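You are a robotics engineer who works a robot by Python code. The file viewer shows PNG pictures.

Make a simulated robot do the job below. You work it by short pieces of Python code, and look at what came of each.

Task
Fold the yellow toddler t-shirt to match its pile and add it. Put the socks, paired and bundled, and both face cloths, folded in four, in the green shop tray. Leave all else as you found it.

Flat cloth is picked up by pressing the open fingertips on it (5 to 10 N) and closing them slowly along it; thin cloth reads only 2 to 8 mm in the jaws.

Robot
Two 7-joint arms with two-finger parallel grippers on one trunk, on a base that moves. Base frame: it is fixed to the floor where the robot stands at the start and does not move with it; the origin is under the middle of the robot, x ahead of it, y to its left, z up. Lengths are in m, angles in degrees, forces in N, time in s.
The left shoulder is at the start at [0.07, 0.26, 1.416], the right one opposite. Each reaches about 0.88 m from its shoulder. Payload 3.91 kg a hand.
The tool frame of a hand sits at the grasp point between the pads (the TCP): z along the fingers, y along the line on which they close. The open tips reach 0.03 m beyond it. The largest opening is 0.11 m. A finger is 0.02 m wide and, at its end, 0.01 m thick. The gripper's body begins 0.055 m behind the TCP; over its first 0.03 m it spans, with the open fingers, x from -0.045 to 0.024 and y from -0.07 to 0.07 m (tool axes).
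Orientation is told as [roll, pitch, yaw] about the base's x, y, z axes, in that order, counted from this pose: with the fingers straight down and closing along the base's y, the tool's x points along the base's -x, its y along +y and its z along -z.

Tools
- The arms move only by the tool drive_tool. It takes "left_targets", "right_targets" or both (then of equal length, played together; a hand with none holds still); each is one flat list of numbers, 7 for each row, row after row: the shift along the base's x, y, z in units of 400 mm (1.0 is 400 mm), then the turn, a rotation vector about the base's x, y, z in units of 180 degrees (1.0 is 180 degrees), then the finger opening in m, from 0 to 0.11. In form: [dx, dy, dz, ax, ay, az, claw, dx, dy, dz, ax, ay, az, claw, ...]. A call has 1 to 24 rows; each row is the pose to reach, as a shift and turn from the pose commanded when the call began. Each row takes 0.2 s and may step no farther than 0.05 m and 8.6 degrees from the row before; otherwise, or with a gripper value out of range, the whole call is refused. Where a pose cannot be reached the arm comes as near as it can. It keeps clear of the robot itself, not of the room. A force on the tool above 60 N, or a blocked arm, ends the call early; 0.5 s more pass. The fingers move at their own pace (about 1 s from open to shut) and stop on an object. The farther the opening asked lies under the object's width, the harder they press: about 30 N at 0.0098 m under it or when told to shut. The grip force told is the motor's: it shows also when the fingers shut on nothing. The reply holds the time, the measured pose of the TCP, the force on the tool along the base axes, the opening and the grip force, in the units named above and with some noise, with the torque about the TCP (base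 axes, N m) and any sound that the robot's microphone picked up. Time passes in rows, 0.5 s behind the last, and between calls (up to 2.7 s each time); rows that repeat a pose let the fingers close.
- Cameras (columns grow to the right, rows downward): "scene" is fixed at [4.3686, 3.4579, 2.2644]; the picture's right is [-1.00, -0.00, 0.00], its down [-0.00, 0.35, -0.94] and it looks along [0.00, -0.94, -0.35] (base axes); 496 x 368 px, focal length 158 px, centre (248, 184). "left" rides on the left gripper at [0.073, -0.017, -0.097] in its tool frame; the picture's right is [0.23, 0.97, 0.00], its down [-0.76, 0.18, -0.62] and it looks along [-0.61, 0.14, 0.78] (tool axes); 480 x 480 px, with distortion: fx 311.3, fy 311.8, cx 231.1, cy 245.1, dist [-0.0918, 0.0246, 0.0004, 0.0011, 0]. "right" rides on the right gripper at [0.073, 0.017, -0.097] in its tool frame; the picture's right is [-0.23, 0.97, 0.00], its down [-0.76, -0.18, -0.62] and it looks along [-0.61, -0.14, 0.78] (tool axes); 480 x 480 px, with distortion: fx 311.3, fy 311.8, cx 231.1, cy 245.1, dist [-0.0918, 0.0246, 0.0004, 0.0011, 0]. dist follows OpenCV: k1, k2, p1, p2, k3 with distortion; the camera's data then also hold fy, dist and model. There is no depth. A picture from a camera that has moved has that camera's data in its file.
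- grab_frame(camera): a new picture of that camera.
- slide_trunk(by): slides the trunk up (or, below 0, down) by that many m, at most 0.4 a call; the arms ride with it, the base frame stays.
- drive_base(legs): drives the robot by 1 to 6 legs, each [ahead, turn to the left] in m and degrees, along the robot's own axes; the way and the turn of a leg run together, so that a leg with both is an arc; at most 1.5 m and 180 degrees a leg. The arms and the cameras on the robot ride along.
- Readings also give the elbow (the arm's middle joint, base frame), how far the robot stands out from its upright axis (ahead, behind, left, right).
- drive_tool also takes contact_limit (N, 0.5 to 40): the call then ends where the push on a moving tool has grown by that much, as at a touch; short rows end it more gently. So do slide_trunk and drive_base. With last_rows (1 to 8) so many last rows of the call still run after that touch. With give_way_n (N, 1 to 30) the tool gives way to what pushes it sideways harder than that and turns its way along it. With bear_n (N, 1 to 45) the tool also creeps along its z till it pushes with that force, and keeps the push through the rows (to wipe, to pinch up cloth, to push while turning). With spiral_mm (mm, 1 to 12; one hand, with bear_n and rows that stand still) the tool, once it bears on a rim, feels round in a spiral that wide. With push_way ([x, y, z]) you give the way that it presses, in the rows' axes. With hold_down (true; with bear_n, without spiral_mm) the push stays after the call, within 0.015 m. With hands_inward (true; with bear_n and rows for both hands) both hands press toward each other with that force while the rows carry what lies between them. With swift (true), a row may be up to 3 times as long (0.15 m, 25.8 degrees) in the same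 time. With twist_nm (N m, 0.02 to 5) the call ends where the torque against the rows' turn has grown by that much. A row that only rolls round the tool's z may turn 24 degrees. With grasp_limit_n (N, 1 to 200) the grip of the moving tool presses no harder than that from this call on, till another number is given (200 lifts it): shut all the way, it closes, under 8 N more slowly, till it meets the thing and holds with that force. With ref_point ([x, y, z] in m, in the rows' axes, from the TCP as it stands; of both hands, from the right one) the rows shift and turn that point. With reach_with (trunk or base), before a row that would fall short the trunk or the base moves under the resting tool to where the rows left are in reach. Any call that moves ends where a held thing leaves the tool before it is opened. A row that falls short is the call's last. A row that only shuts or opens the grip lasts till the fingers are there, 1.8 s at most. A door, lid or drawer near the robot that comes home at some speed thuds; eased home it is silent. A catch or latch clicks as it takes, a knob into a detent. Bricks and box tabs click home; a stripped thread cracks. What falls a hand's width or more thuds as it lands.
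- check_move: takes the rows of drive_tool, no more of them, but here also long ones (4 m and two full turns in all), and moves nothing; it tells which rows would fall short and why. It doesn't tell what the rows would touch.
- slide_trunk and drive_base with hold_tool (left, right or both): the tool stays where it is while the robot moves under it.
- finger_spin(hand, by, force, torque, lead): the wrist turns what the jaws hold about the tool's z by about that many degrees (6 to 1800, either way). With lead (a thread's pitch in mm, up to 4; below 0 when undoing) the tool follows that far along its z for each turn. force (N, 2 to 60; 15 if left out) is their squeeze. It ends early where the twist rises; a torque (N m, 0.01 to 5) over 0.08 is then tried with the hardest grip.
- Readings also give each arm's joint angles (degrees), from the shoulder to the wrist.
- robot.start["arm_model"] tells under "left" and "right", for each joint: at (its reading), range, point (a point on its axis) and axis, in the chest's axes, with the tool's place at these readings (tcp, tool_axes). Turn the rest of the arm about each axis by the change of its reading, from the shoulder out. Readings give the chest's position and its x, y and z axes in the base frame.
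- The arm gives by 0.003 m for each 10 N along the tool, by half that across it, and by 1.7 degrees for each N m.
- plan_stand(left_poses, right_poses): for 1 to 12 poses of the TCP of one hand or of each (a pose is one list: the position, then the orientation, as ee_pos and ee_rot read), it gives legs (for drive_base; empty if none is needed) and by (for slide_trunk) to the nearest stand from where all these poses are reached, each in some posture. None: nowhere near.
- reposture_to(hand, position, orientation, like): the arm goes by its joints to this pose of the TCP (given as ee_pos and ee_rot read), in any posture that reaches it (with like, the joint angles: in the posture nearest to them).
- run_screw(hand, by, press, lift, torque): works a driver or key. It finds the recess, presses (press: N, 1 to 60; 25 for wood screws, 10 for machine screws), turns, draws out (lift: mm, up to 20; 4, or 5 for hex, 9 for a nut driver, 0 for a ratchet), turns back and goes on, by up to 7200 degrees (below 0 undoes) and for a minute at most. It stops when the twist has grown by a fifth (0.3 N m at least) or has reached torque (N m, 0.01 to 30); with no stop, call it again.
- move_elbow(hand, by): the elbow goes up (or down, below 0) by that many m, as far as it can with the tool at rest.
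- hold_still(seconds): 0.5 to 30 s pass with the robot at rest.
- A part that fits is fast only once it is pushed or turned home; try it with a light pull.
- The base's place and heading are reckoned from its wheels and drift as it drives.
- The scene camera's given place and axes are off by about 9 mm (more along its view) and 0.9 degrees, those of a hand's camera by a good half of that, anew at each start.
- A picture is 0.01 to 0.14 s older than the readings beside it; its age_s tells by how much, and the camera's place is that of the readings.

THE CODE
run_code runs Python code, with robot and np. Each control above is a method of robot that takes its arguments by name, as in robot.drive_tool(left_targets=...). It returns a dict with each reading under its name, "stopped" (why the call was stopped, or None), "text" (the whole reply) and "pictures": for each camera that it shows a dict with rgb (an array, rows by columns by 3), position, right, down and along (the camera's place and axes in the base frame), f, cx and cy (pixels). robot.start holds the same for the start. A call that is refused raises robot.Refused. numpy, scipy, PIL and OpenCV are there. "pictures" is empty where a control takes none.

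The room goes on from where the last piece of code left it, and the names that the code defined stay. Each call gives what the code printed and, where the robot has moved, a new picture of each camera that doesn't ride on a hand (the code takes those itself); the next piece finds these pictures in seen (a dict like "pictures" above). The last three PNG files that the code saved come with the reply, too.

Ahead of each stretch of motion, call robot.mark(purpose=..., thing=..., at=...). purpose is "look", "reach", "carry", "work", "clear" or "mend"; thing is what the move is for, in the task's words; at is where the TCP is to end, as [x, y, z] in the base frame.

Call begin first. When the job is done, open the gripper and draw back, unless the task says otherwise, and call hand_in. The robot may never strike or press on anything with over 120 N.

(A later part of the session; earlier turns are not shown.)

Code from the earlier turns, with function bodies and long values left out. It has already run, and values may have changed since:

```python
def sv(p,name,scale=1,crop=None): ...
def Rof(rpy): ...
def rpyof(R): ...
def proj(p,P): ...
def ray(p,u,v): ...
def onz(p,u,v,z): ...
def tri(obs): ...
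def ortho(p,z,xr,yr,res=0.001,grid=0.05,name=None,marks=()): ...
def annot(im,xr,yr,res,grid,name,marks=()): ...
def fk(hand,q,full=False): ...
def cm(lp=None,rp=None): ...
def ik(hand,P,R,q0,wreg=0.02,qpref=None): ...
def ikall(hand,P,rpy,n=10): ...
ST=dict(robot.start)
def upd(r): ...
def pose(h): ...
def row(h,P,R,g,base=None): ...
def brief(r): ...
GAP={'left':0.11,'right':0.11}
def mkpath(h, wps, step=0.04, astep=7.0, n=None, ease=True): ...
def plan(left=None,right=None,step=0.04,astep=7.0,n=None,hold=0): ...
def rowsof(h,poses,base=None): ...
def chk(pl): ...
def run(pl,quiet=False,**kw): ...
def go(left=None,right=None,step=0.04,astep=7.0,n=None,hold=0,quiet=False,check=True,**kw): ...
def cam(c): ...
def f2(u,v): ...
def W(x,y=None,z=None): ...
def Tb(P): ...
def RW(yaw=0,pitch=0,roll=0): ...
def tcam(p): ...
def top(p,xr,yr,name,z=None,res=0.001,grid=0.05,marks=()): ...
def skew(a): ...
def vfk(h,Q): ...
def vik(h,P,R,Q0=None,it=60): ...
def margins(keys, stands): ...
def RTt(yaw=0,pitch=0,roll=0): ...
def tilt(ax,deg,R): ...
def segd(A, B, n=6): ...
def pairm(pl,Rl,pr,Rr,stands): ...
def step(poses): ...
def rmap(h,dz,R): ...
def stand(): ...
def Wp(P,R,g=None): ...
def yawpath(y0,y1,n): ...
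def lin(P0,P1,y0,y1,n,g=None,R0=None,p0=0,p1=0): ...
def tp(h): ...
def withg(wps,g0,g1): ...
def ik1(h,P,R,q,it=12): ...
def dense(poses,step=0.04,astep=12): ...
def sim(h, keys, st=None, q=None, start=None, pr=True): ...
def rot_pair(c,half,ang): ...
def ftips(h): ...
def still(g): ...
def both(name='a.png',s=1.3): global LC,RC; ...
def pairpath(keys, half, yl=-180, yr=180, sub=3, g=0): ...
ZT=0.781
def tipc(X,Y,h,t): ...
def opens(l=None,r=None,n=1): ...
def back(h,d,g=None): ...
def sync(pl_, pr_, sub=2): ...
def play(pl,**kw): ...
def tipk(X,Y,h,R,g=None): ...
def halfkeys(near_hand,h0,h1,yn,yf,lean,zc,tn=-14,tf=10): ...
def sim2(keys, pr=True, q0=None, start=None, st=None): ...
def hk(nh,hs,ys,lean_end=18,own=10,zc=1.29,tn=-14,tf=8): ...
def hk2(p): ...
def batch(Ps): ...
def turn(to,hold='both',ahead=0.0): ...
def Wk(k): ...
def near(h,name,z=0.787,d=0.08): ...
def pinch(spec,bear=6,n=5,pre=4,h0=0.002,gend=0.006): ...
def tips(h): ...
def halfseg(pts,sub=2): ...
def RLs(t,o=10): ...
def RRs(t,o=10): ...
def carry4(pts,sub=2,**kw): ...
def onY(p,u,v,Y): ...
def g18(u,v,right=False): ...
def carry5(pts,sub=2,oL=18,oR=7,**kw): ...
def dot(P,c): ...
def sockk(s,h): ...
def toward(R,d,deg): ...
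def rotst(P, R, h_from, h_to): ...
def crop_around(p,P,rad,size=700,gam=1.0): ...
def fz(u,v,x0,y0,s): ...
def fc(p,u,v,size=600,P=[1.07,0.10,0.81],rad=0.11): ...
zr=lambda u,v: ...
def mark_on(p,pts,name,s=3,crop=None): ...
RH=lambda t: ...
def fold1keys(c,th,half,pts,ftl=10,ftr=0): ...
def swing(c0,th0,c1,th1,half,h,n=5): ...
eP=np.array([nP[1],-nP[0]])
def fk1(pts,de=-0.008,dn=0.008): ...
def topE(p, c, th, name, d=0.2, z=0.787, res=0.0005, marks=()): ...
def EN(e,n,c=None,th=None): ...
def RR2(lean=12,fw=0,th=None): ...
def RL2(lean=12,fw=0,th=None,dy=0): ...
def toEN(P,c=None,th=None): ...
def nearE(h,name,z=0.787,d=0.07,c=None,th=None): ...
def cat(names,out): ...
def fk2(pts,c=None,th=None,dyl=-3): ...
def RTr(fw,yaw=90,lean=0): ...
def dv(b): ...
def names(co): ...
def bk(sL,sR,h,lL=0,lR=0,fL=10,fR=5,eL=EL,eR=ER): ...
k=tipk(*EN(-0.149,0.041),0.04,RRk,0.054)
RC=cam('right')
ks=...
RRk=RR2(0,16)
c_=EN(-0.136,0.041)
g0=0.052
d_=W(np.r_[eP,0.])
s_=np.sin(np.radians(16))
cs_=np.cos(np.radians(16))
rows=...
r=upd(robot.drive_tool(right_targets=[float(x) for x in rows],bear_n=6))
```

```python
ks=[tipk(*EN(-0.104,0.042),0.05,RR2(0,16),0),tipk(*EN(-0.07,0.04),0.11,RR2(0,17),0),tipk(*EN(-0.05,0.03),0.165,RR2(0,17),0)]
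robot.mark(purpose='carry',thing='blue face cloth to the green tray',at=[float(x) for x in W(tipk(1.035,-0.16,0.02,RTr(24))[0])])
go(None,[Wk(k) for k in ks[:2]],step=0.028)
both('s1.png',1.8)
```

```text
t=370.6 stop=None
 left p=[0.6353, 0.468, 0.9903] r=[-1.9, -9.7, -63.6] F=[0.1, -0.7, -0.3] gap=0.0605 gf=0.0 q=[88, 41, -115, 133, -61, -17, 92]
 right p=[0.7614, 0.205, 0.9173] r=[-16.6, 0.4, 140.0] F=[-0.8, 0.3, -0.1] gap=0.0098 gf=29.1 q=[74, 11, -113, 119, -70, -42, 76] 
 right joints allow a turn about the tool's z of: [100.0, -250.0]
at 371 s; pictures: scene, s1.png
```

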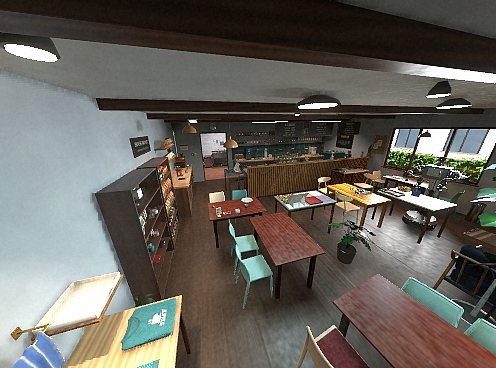

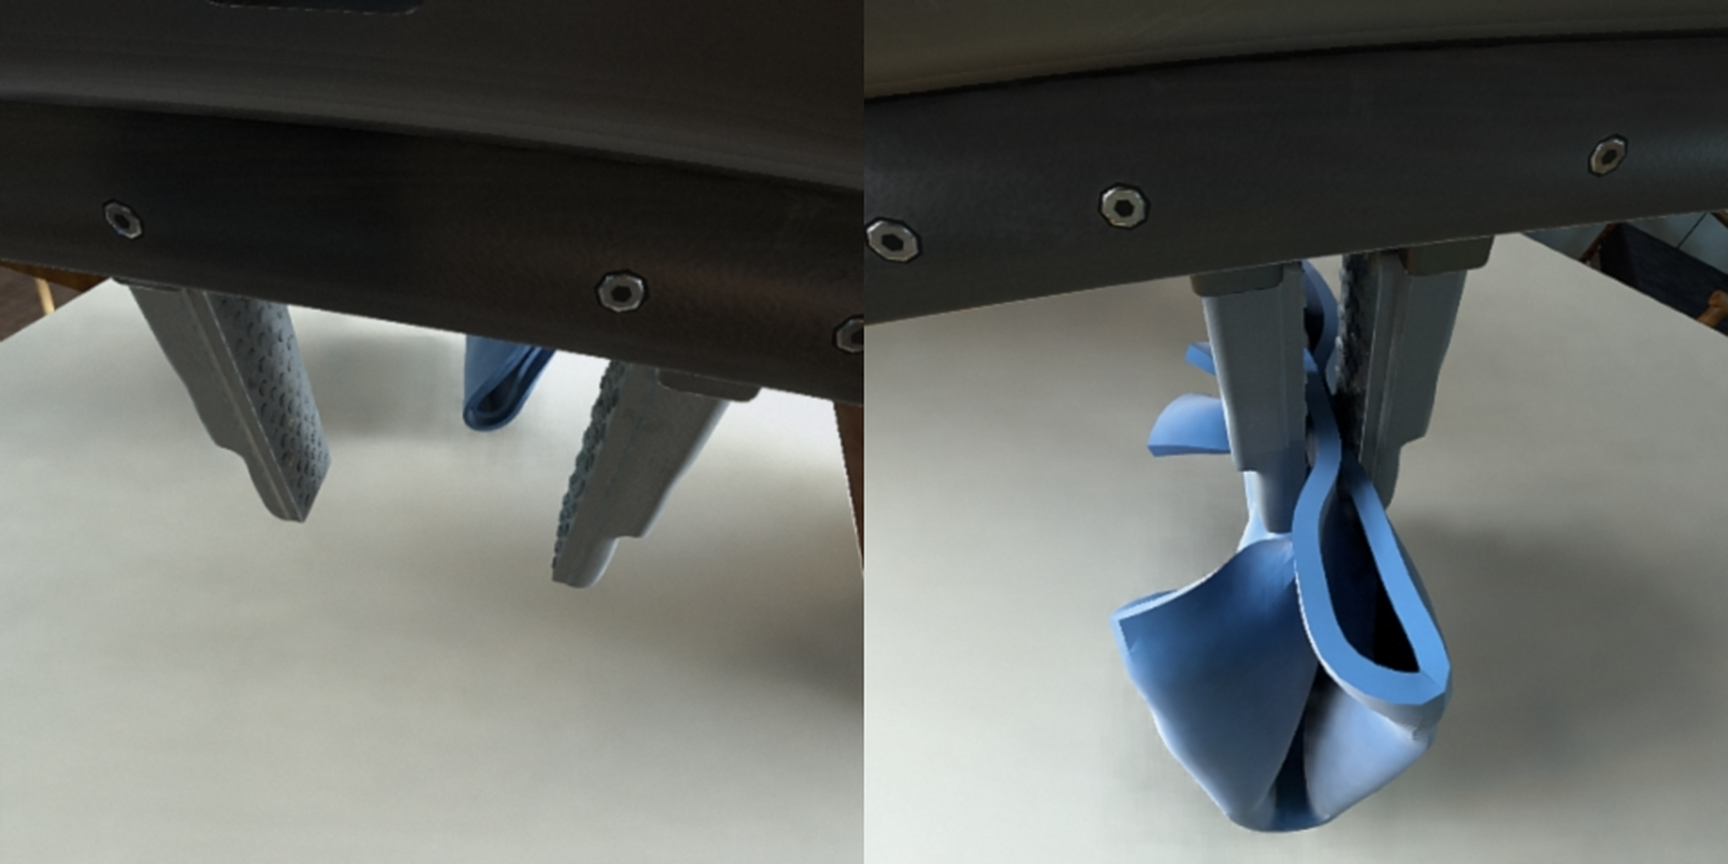

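```python
ks=[tipk(0.84,-0.02,0.16,RTr(18,118),0),tipk(0.97,-0.11,0.18,RTr(23,102),0),tipk(1.085,-0.165,0.175,RTr(28,90),0)]
go(None,[Wk(k) for k in ks],step=0.03)
both('s1.png',1.8)
top(RC,(0.9,1.25),(-0.35,0.05),'t1.png',z=0.828,res=0.0005)
```

```text
t=374.5 stop=None
 left p=[0.6353, 0.4681, 0.9902] r=[-2.0, -9.7, -63.6] F=[-0.2, -0.7, 0.1] gap=0.0605 gf=0.1 q=[88, 41, -115, 133, -61, -17, 91]
 right p=[1.0746, 0.1372, 0.982] r=[-28.2, -0.1, 106.0] F=[-0.7, 0.1, -0.1] gap=0.0096 gf=28.1 q=[84, 30, -107, 87, -54, -29, 57] 
 right joints allow a turn about the tool's z of: [130.0, -250.0]
at 375 s; pictures: scene, s1.png, t1.png
```

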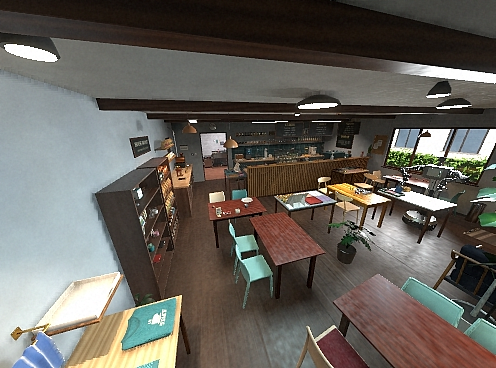

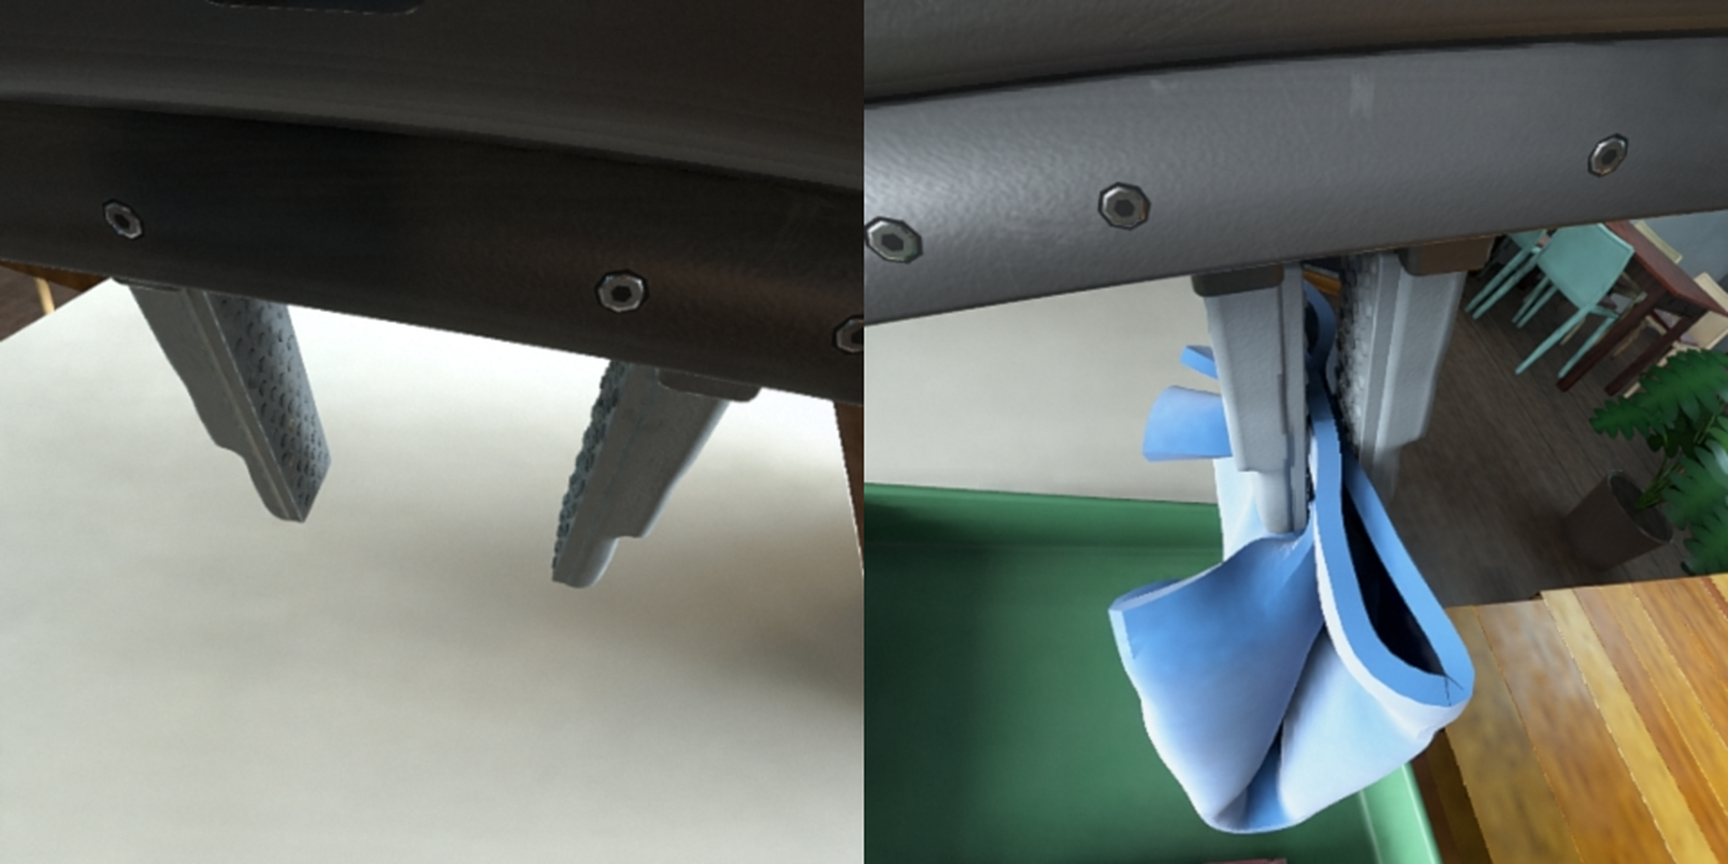

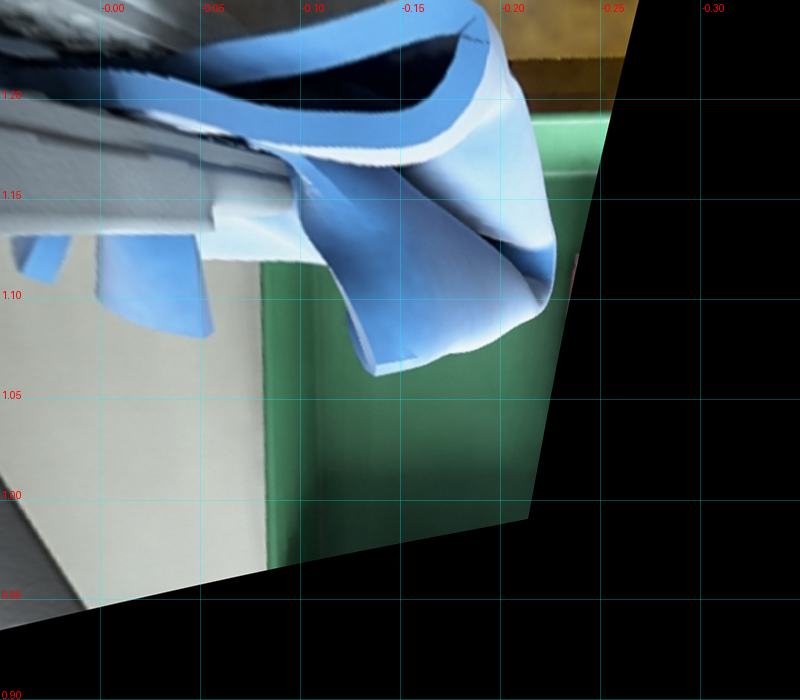

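```python
Yc=-0.172
ks=[tipk(1.118,Yc,0.135,RTr(30),0),tipk(1.12,Yc,0.10,RTr(30),0),tipk(1.092,Yc,0.078,RTr(29),0),tipk(1.058,Yc,0.05,RTr(27),0),tipk(1.041,Yc,0.034,RTr(26),0),tipk(1.044,Yc,0.019,RTr(26),0)]
sim('right',[k[:2] for k in ks])
play(sync(None,ks[:4],2))
both('s1.png',1.8)
```

```text
right [(34, 5), (39, 3), (39, 3), (40, 3), (41, 3), (41, 3)] [  64.   28. -105.   74.  -38.  -33.   41.]
t=377.2 stop=None
 left p=[0.6354, 0.4684, 0.9901] r=[-2.0, -9.7, -63.6] F=[0.0, -0.7, 0.1] gap=0.0605 gf=0.1 q=[88, 41, -115, 133, -61, -17, 92]
 right p=[1.051, 0.1223, 0.8575] r=[-27.3, 0.0, 106.0] F=[-0.3, 0.0, 0.0] gap=0.0096 gf=28.1 q=[71, 28, -112, 78, -38, -32, 48] 
 right joints allow a turn about the tool's z of: [290.0, -240.0]
at 377 s; pictures: scene, s1.png
```

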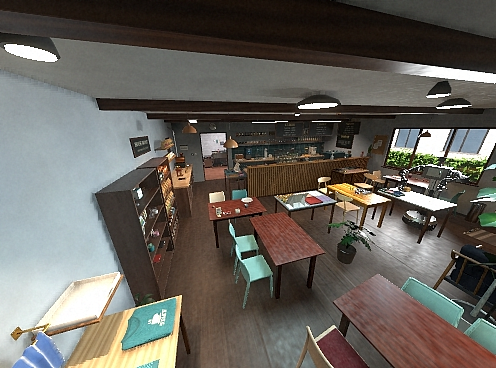

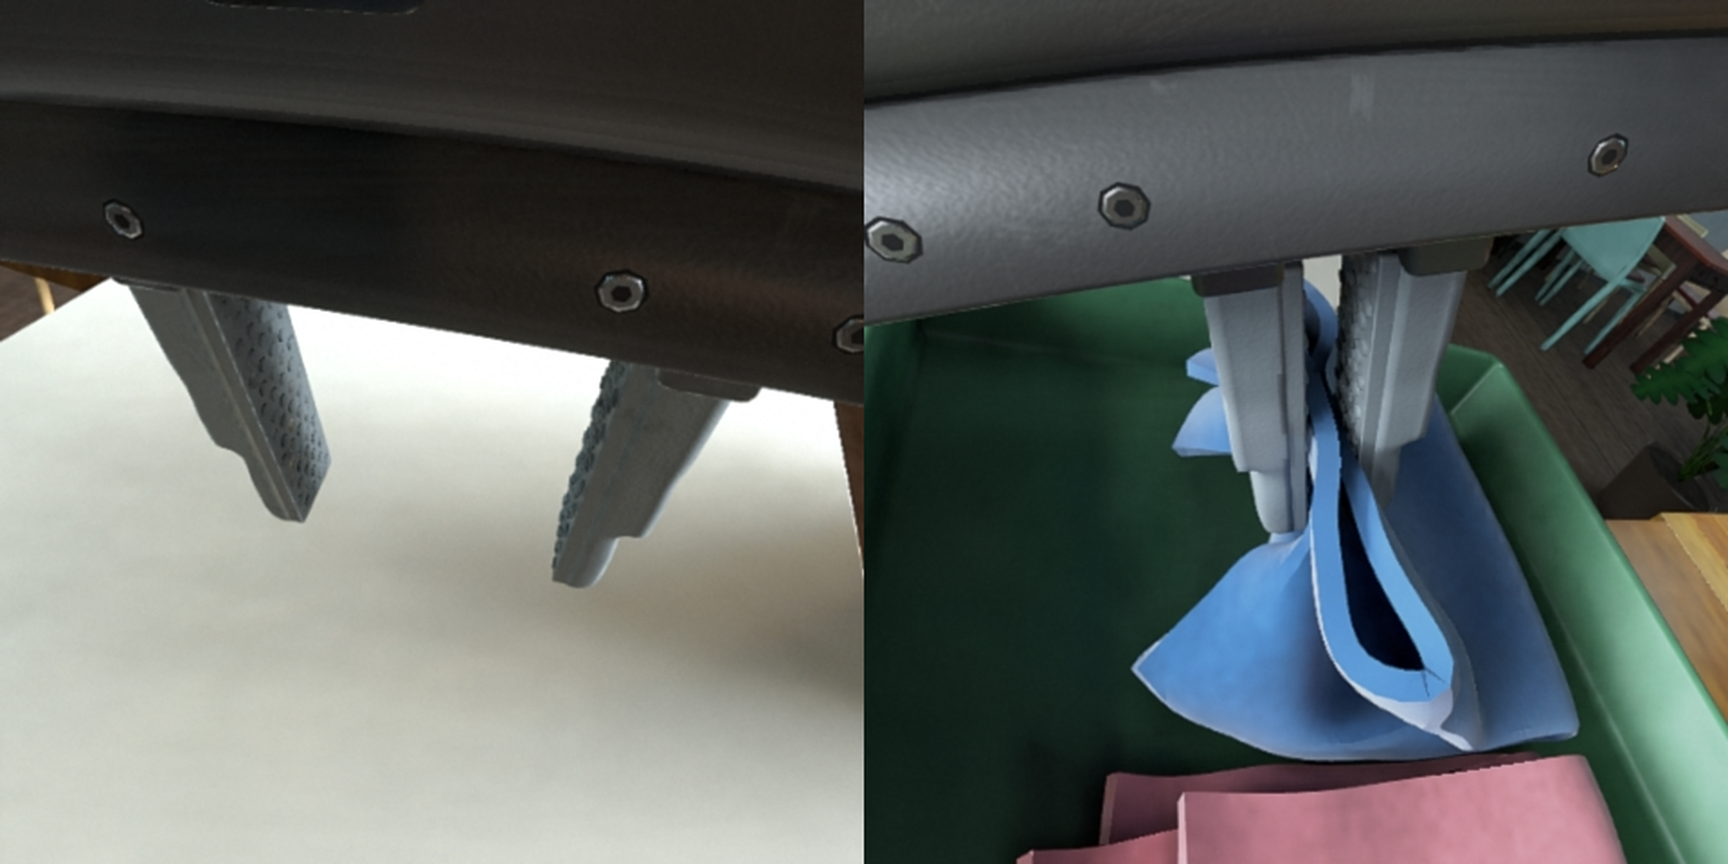

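```python
ks=[tipk(1.046,Yc,0.034,RTr(27),0),tipk(1.048,Yc,0.02,RTr(27),0)]
play(sync(None,ks,2),quiet=True)
robot.mark(purpose='clear',thing='blue face cloth in the tray',at=[float(x) for x in W(tipk(1.0,-0.21,0.14,RTr(18))[0])])
opens(None,0.026,1)
go(None,[Wk(tipk(1.036,Yc,0.031,RTr(24),0.026)),Wk(tipk(1.012,Yc,0.04,RTr(20),0.026)),Wk(tipk(1.0,-0.18,0.075,RTr(18),0.03)),Wk(tipk(1.0,-0.21,0.14,RTr(18),0.05))],step=0.025)
both('s1.png',1.8)
top(RC,(0.93,1.23),(-0.38,-0.03),'t1.png',z=0.797,res=0.0005)
```

```text
t=381.7 stop=None
 left p=[0.6353, 0.4684, 0.9901] r=[-2.0, -9.7, -63.6] F=[0.0, -0.5, 0.2] gap=0.0605 gf=0.0 q=[88, 41, -115, 133, -61, -17, 92]
 right p=[1.0103, 0.0717, 0.949] r=[-17.9, -0.2, 105.7] F=[-0.4, 0.4, 0.5] gap=0.0505 gf=0.1 q=[82, 38, -108, 97, -59, -25, 61] 
 right joints allow a turn about the tool's z of: [120.0, -240.0]
at 382 s; pictures: scene, s1.png, t1.png
```

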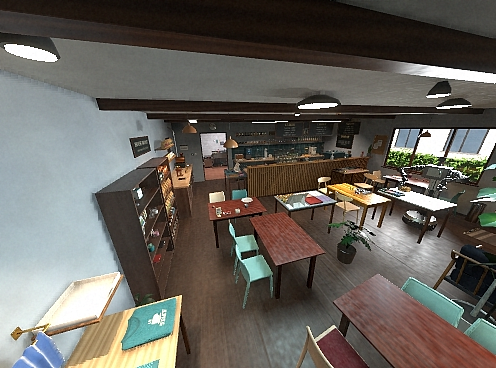

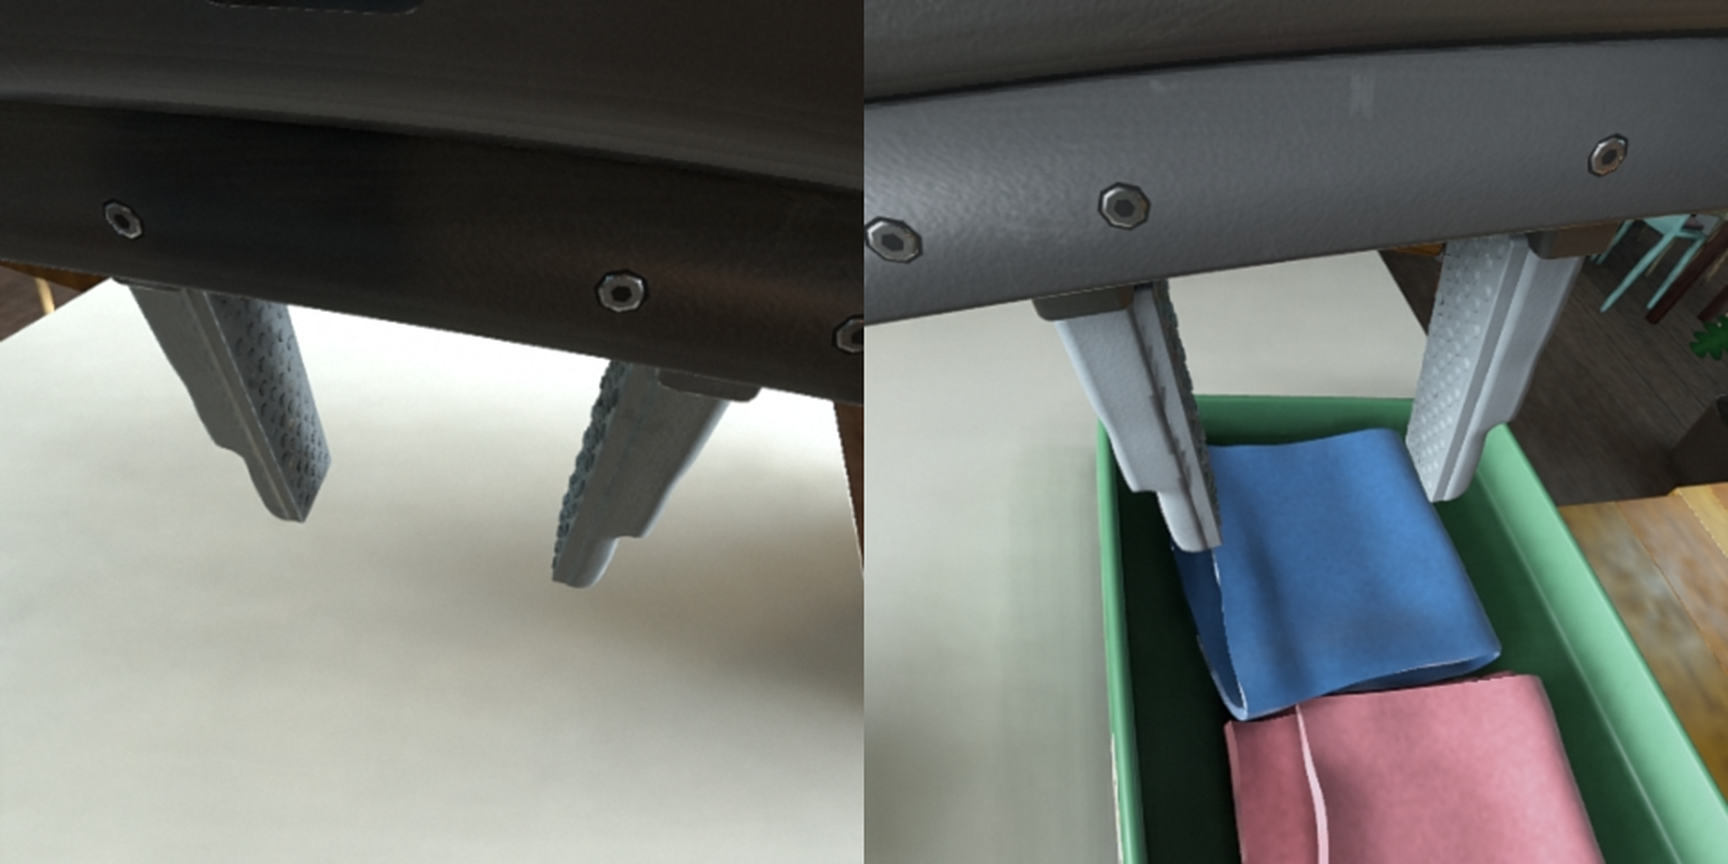

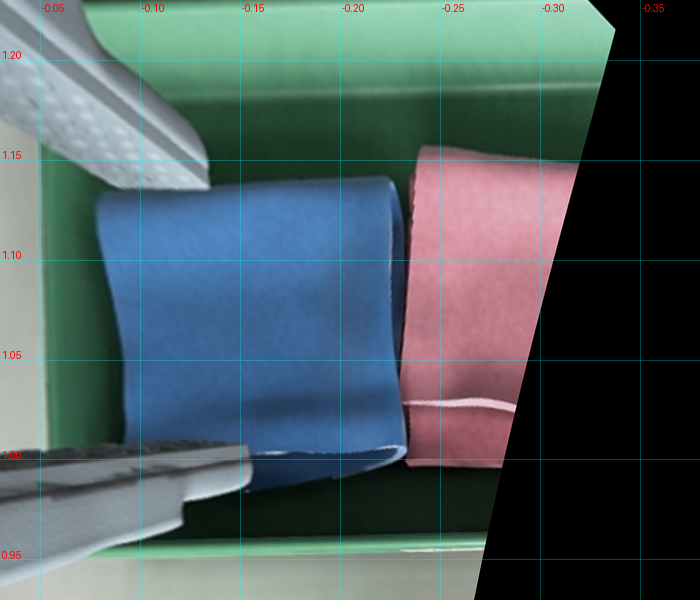

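```python
k1=tipk(0.94,-0.40,0.23,RTr(16,85),0.075)
robot.mark(purpose='clear',thing='right hand away from the tray',at=[float(x) for x in W(k1[0])])
go(None,[Wk(k1)],quiet=True)
RC=cam('right'); sv(np.rot90(RC['rgb'],2),'s1.png',3,crop=(60,130,480,480))
top(RC,(0.92,1.23),(-0.52,-0.03),'t1.png',z=0.80,res=0.0005)
```

```text
at 384 s; pictures: scene, s1.png, t1.png
```

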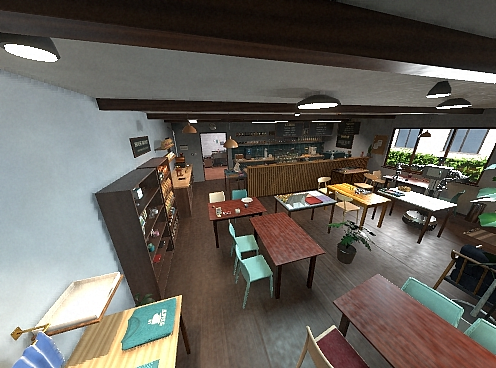

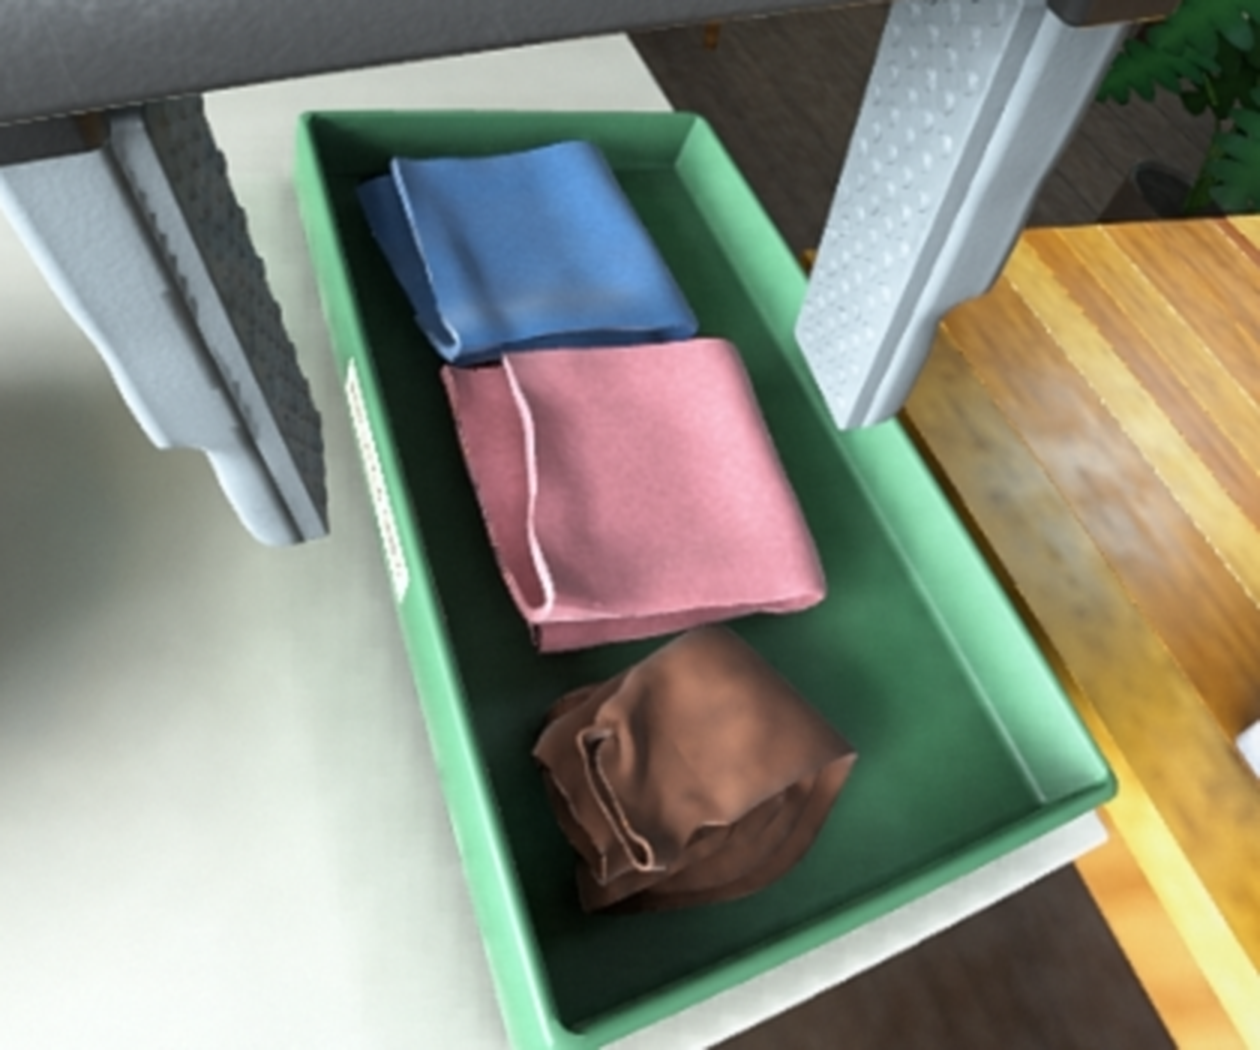

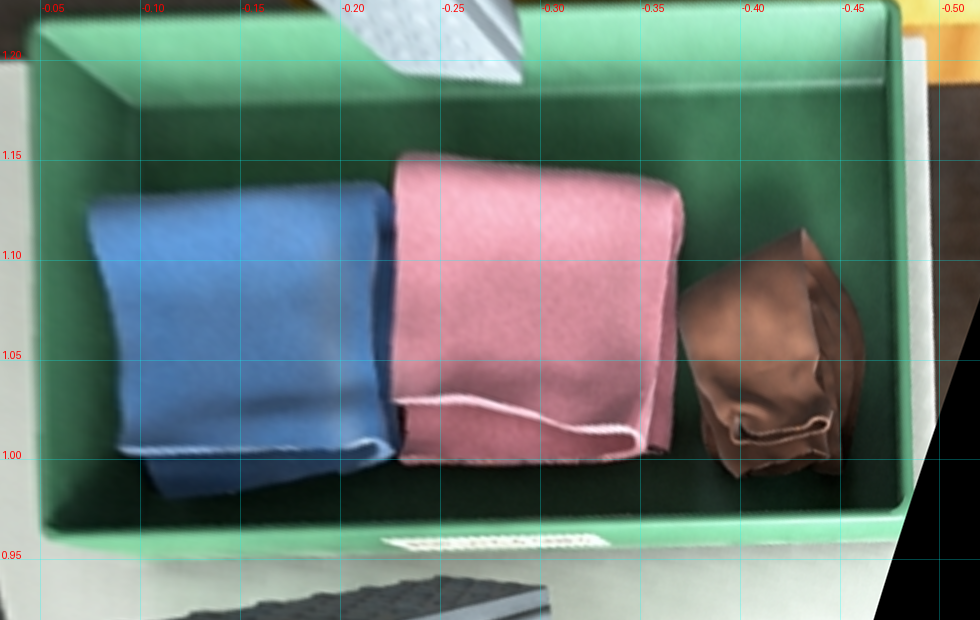

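```python
k1=tipk(0.68,-0.42,0.28,RTr(0,95,4),0.09)
robot.mark(purpose='clear',thing='right hand back, clear of everything',at=[float(x) for x in W(k1[0])])
go(None,[Wk(k1)],quiet=True)
both('s1.png',1.8)
top(RC,(0.5,0.82),(-0.48,-0.14),'t1.png',z=0.872,res=0.0004)
print(tips('left'),tips('right'),ST['left_finger_gap'],ST['right_finger_gap'])
```

```text
[0.7394 0.2693 0.1797] [ 0.6803 -0.4207  0.2797] 0.0605 0.0895
at 388 s; pictures: scene, s1.png, t1.png
```

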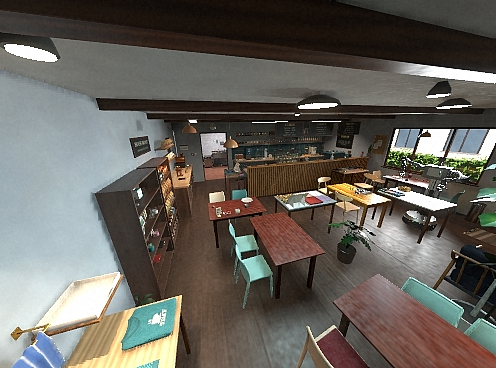

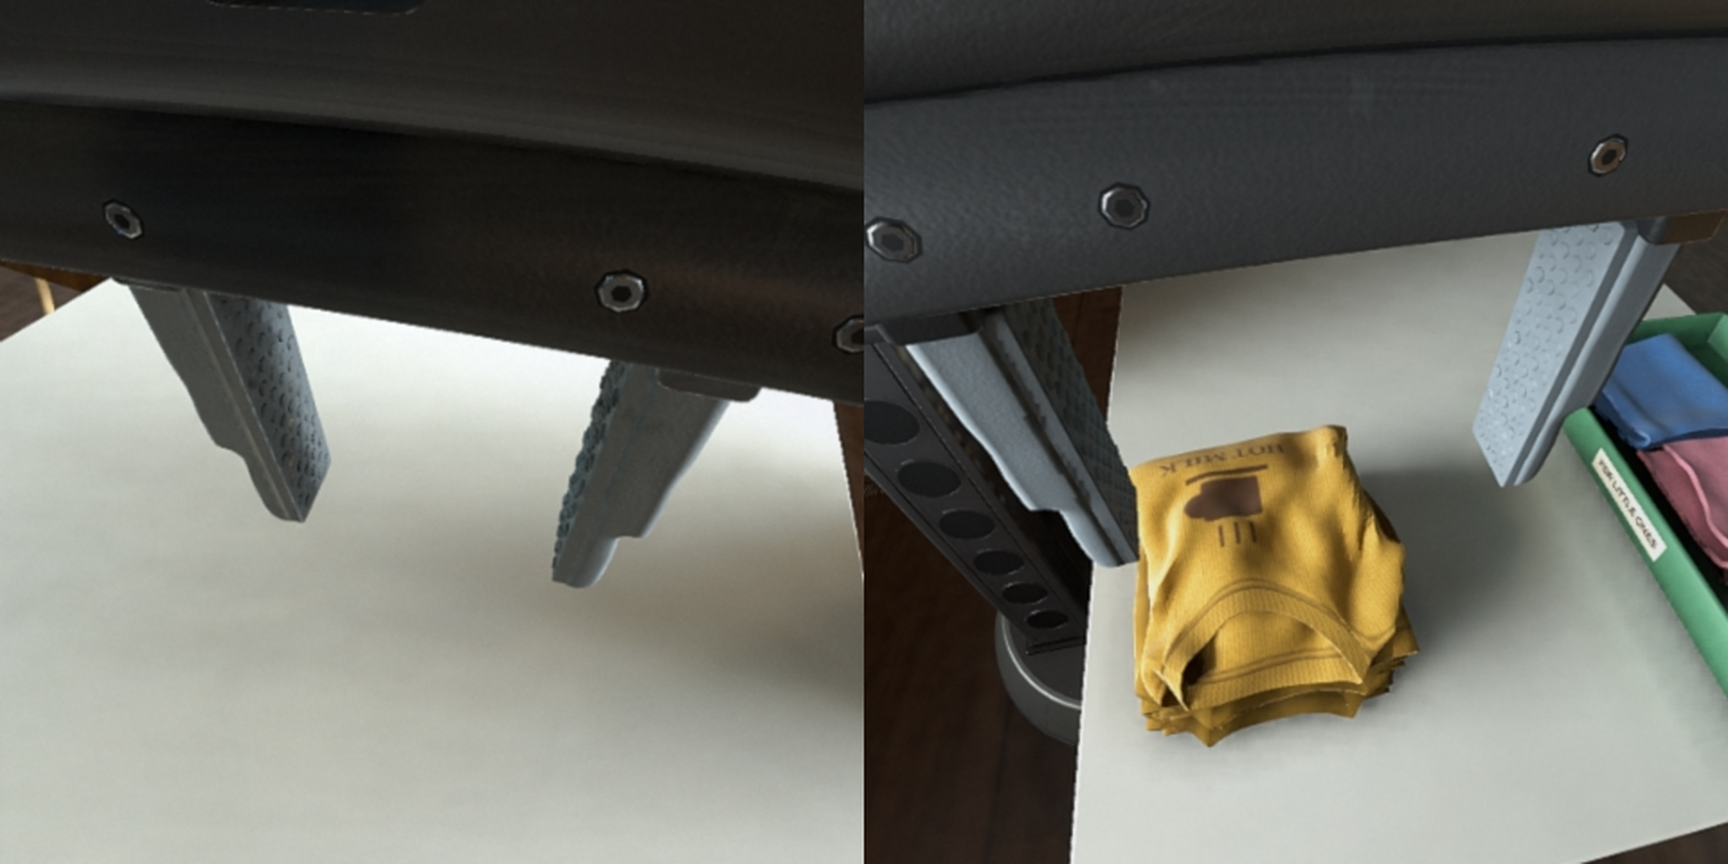

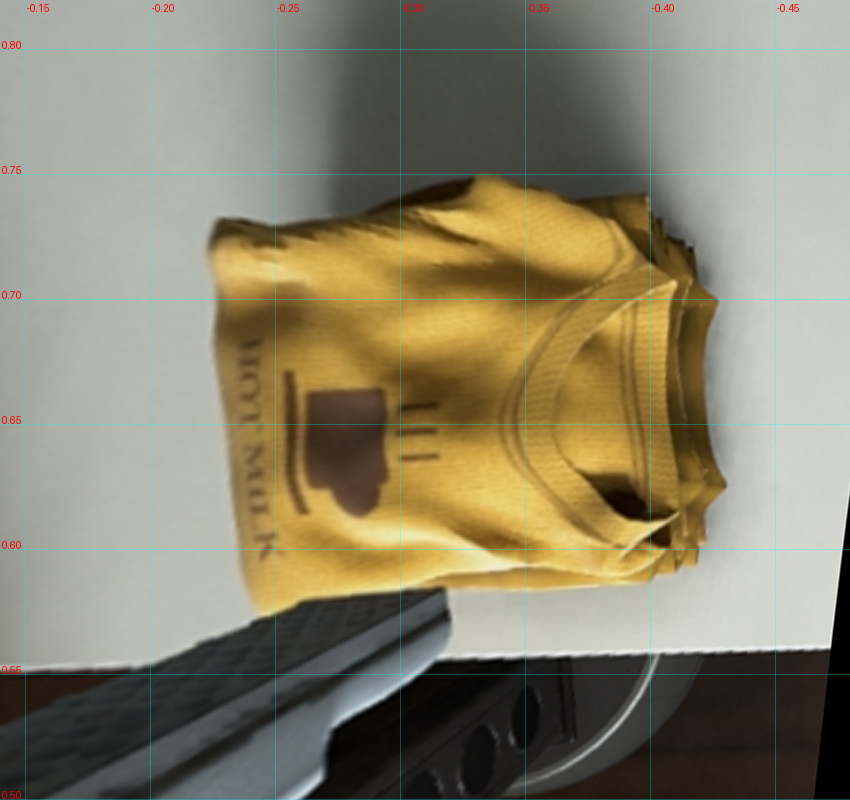

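Request:
hand_in()

```text
Handed in.
```

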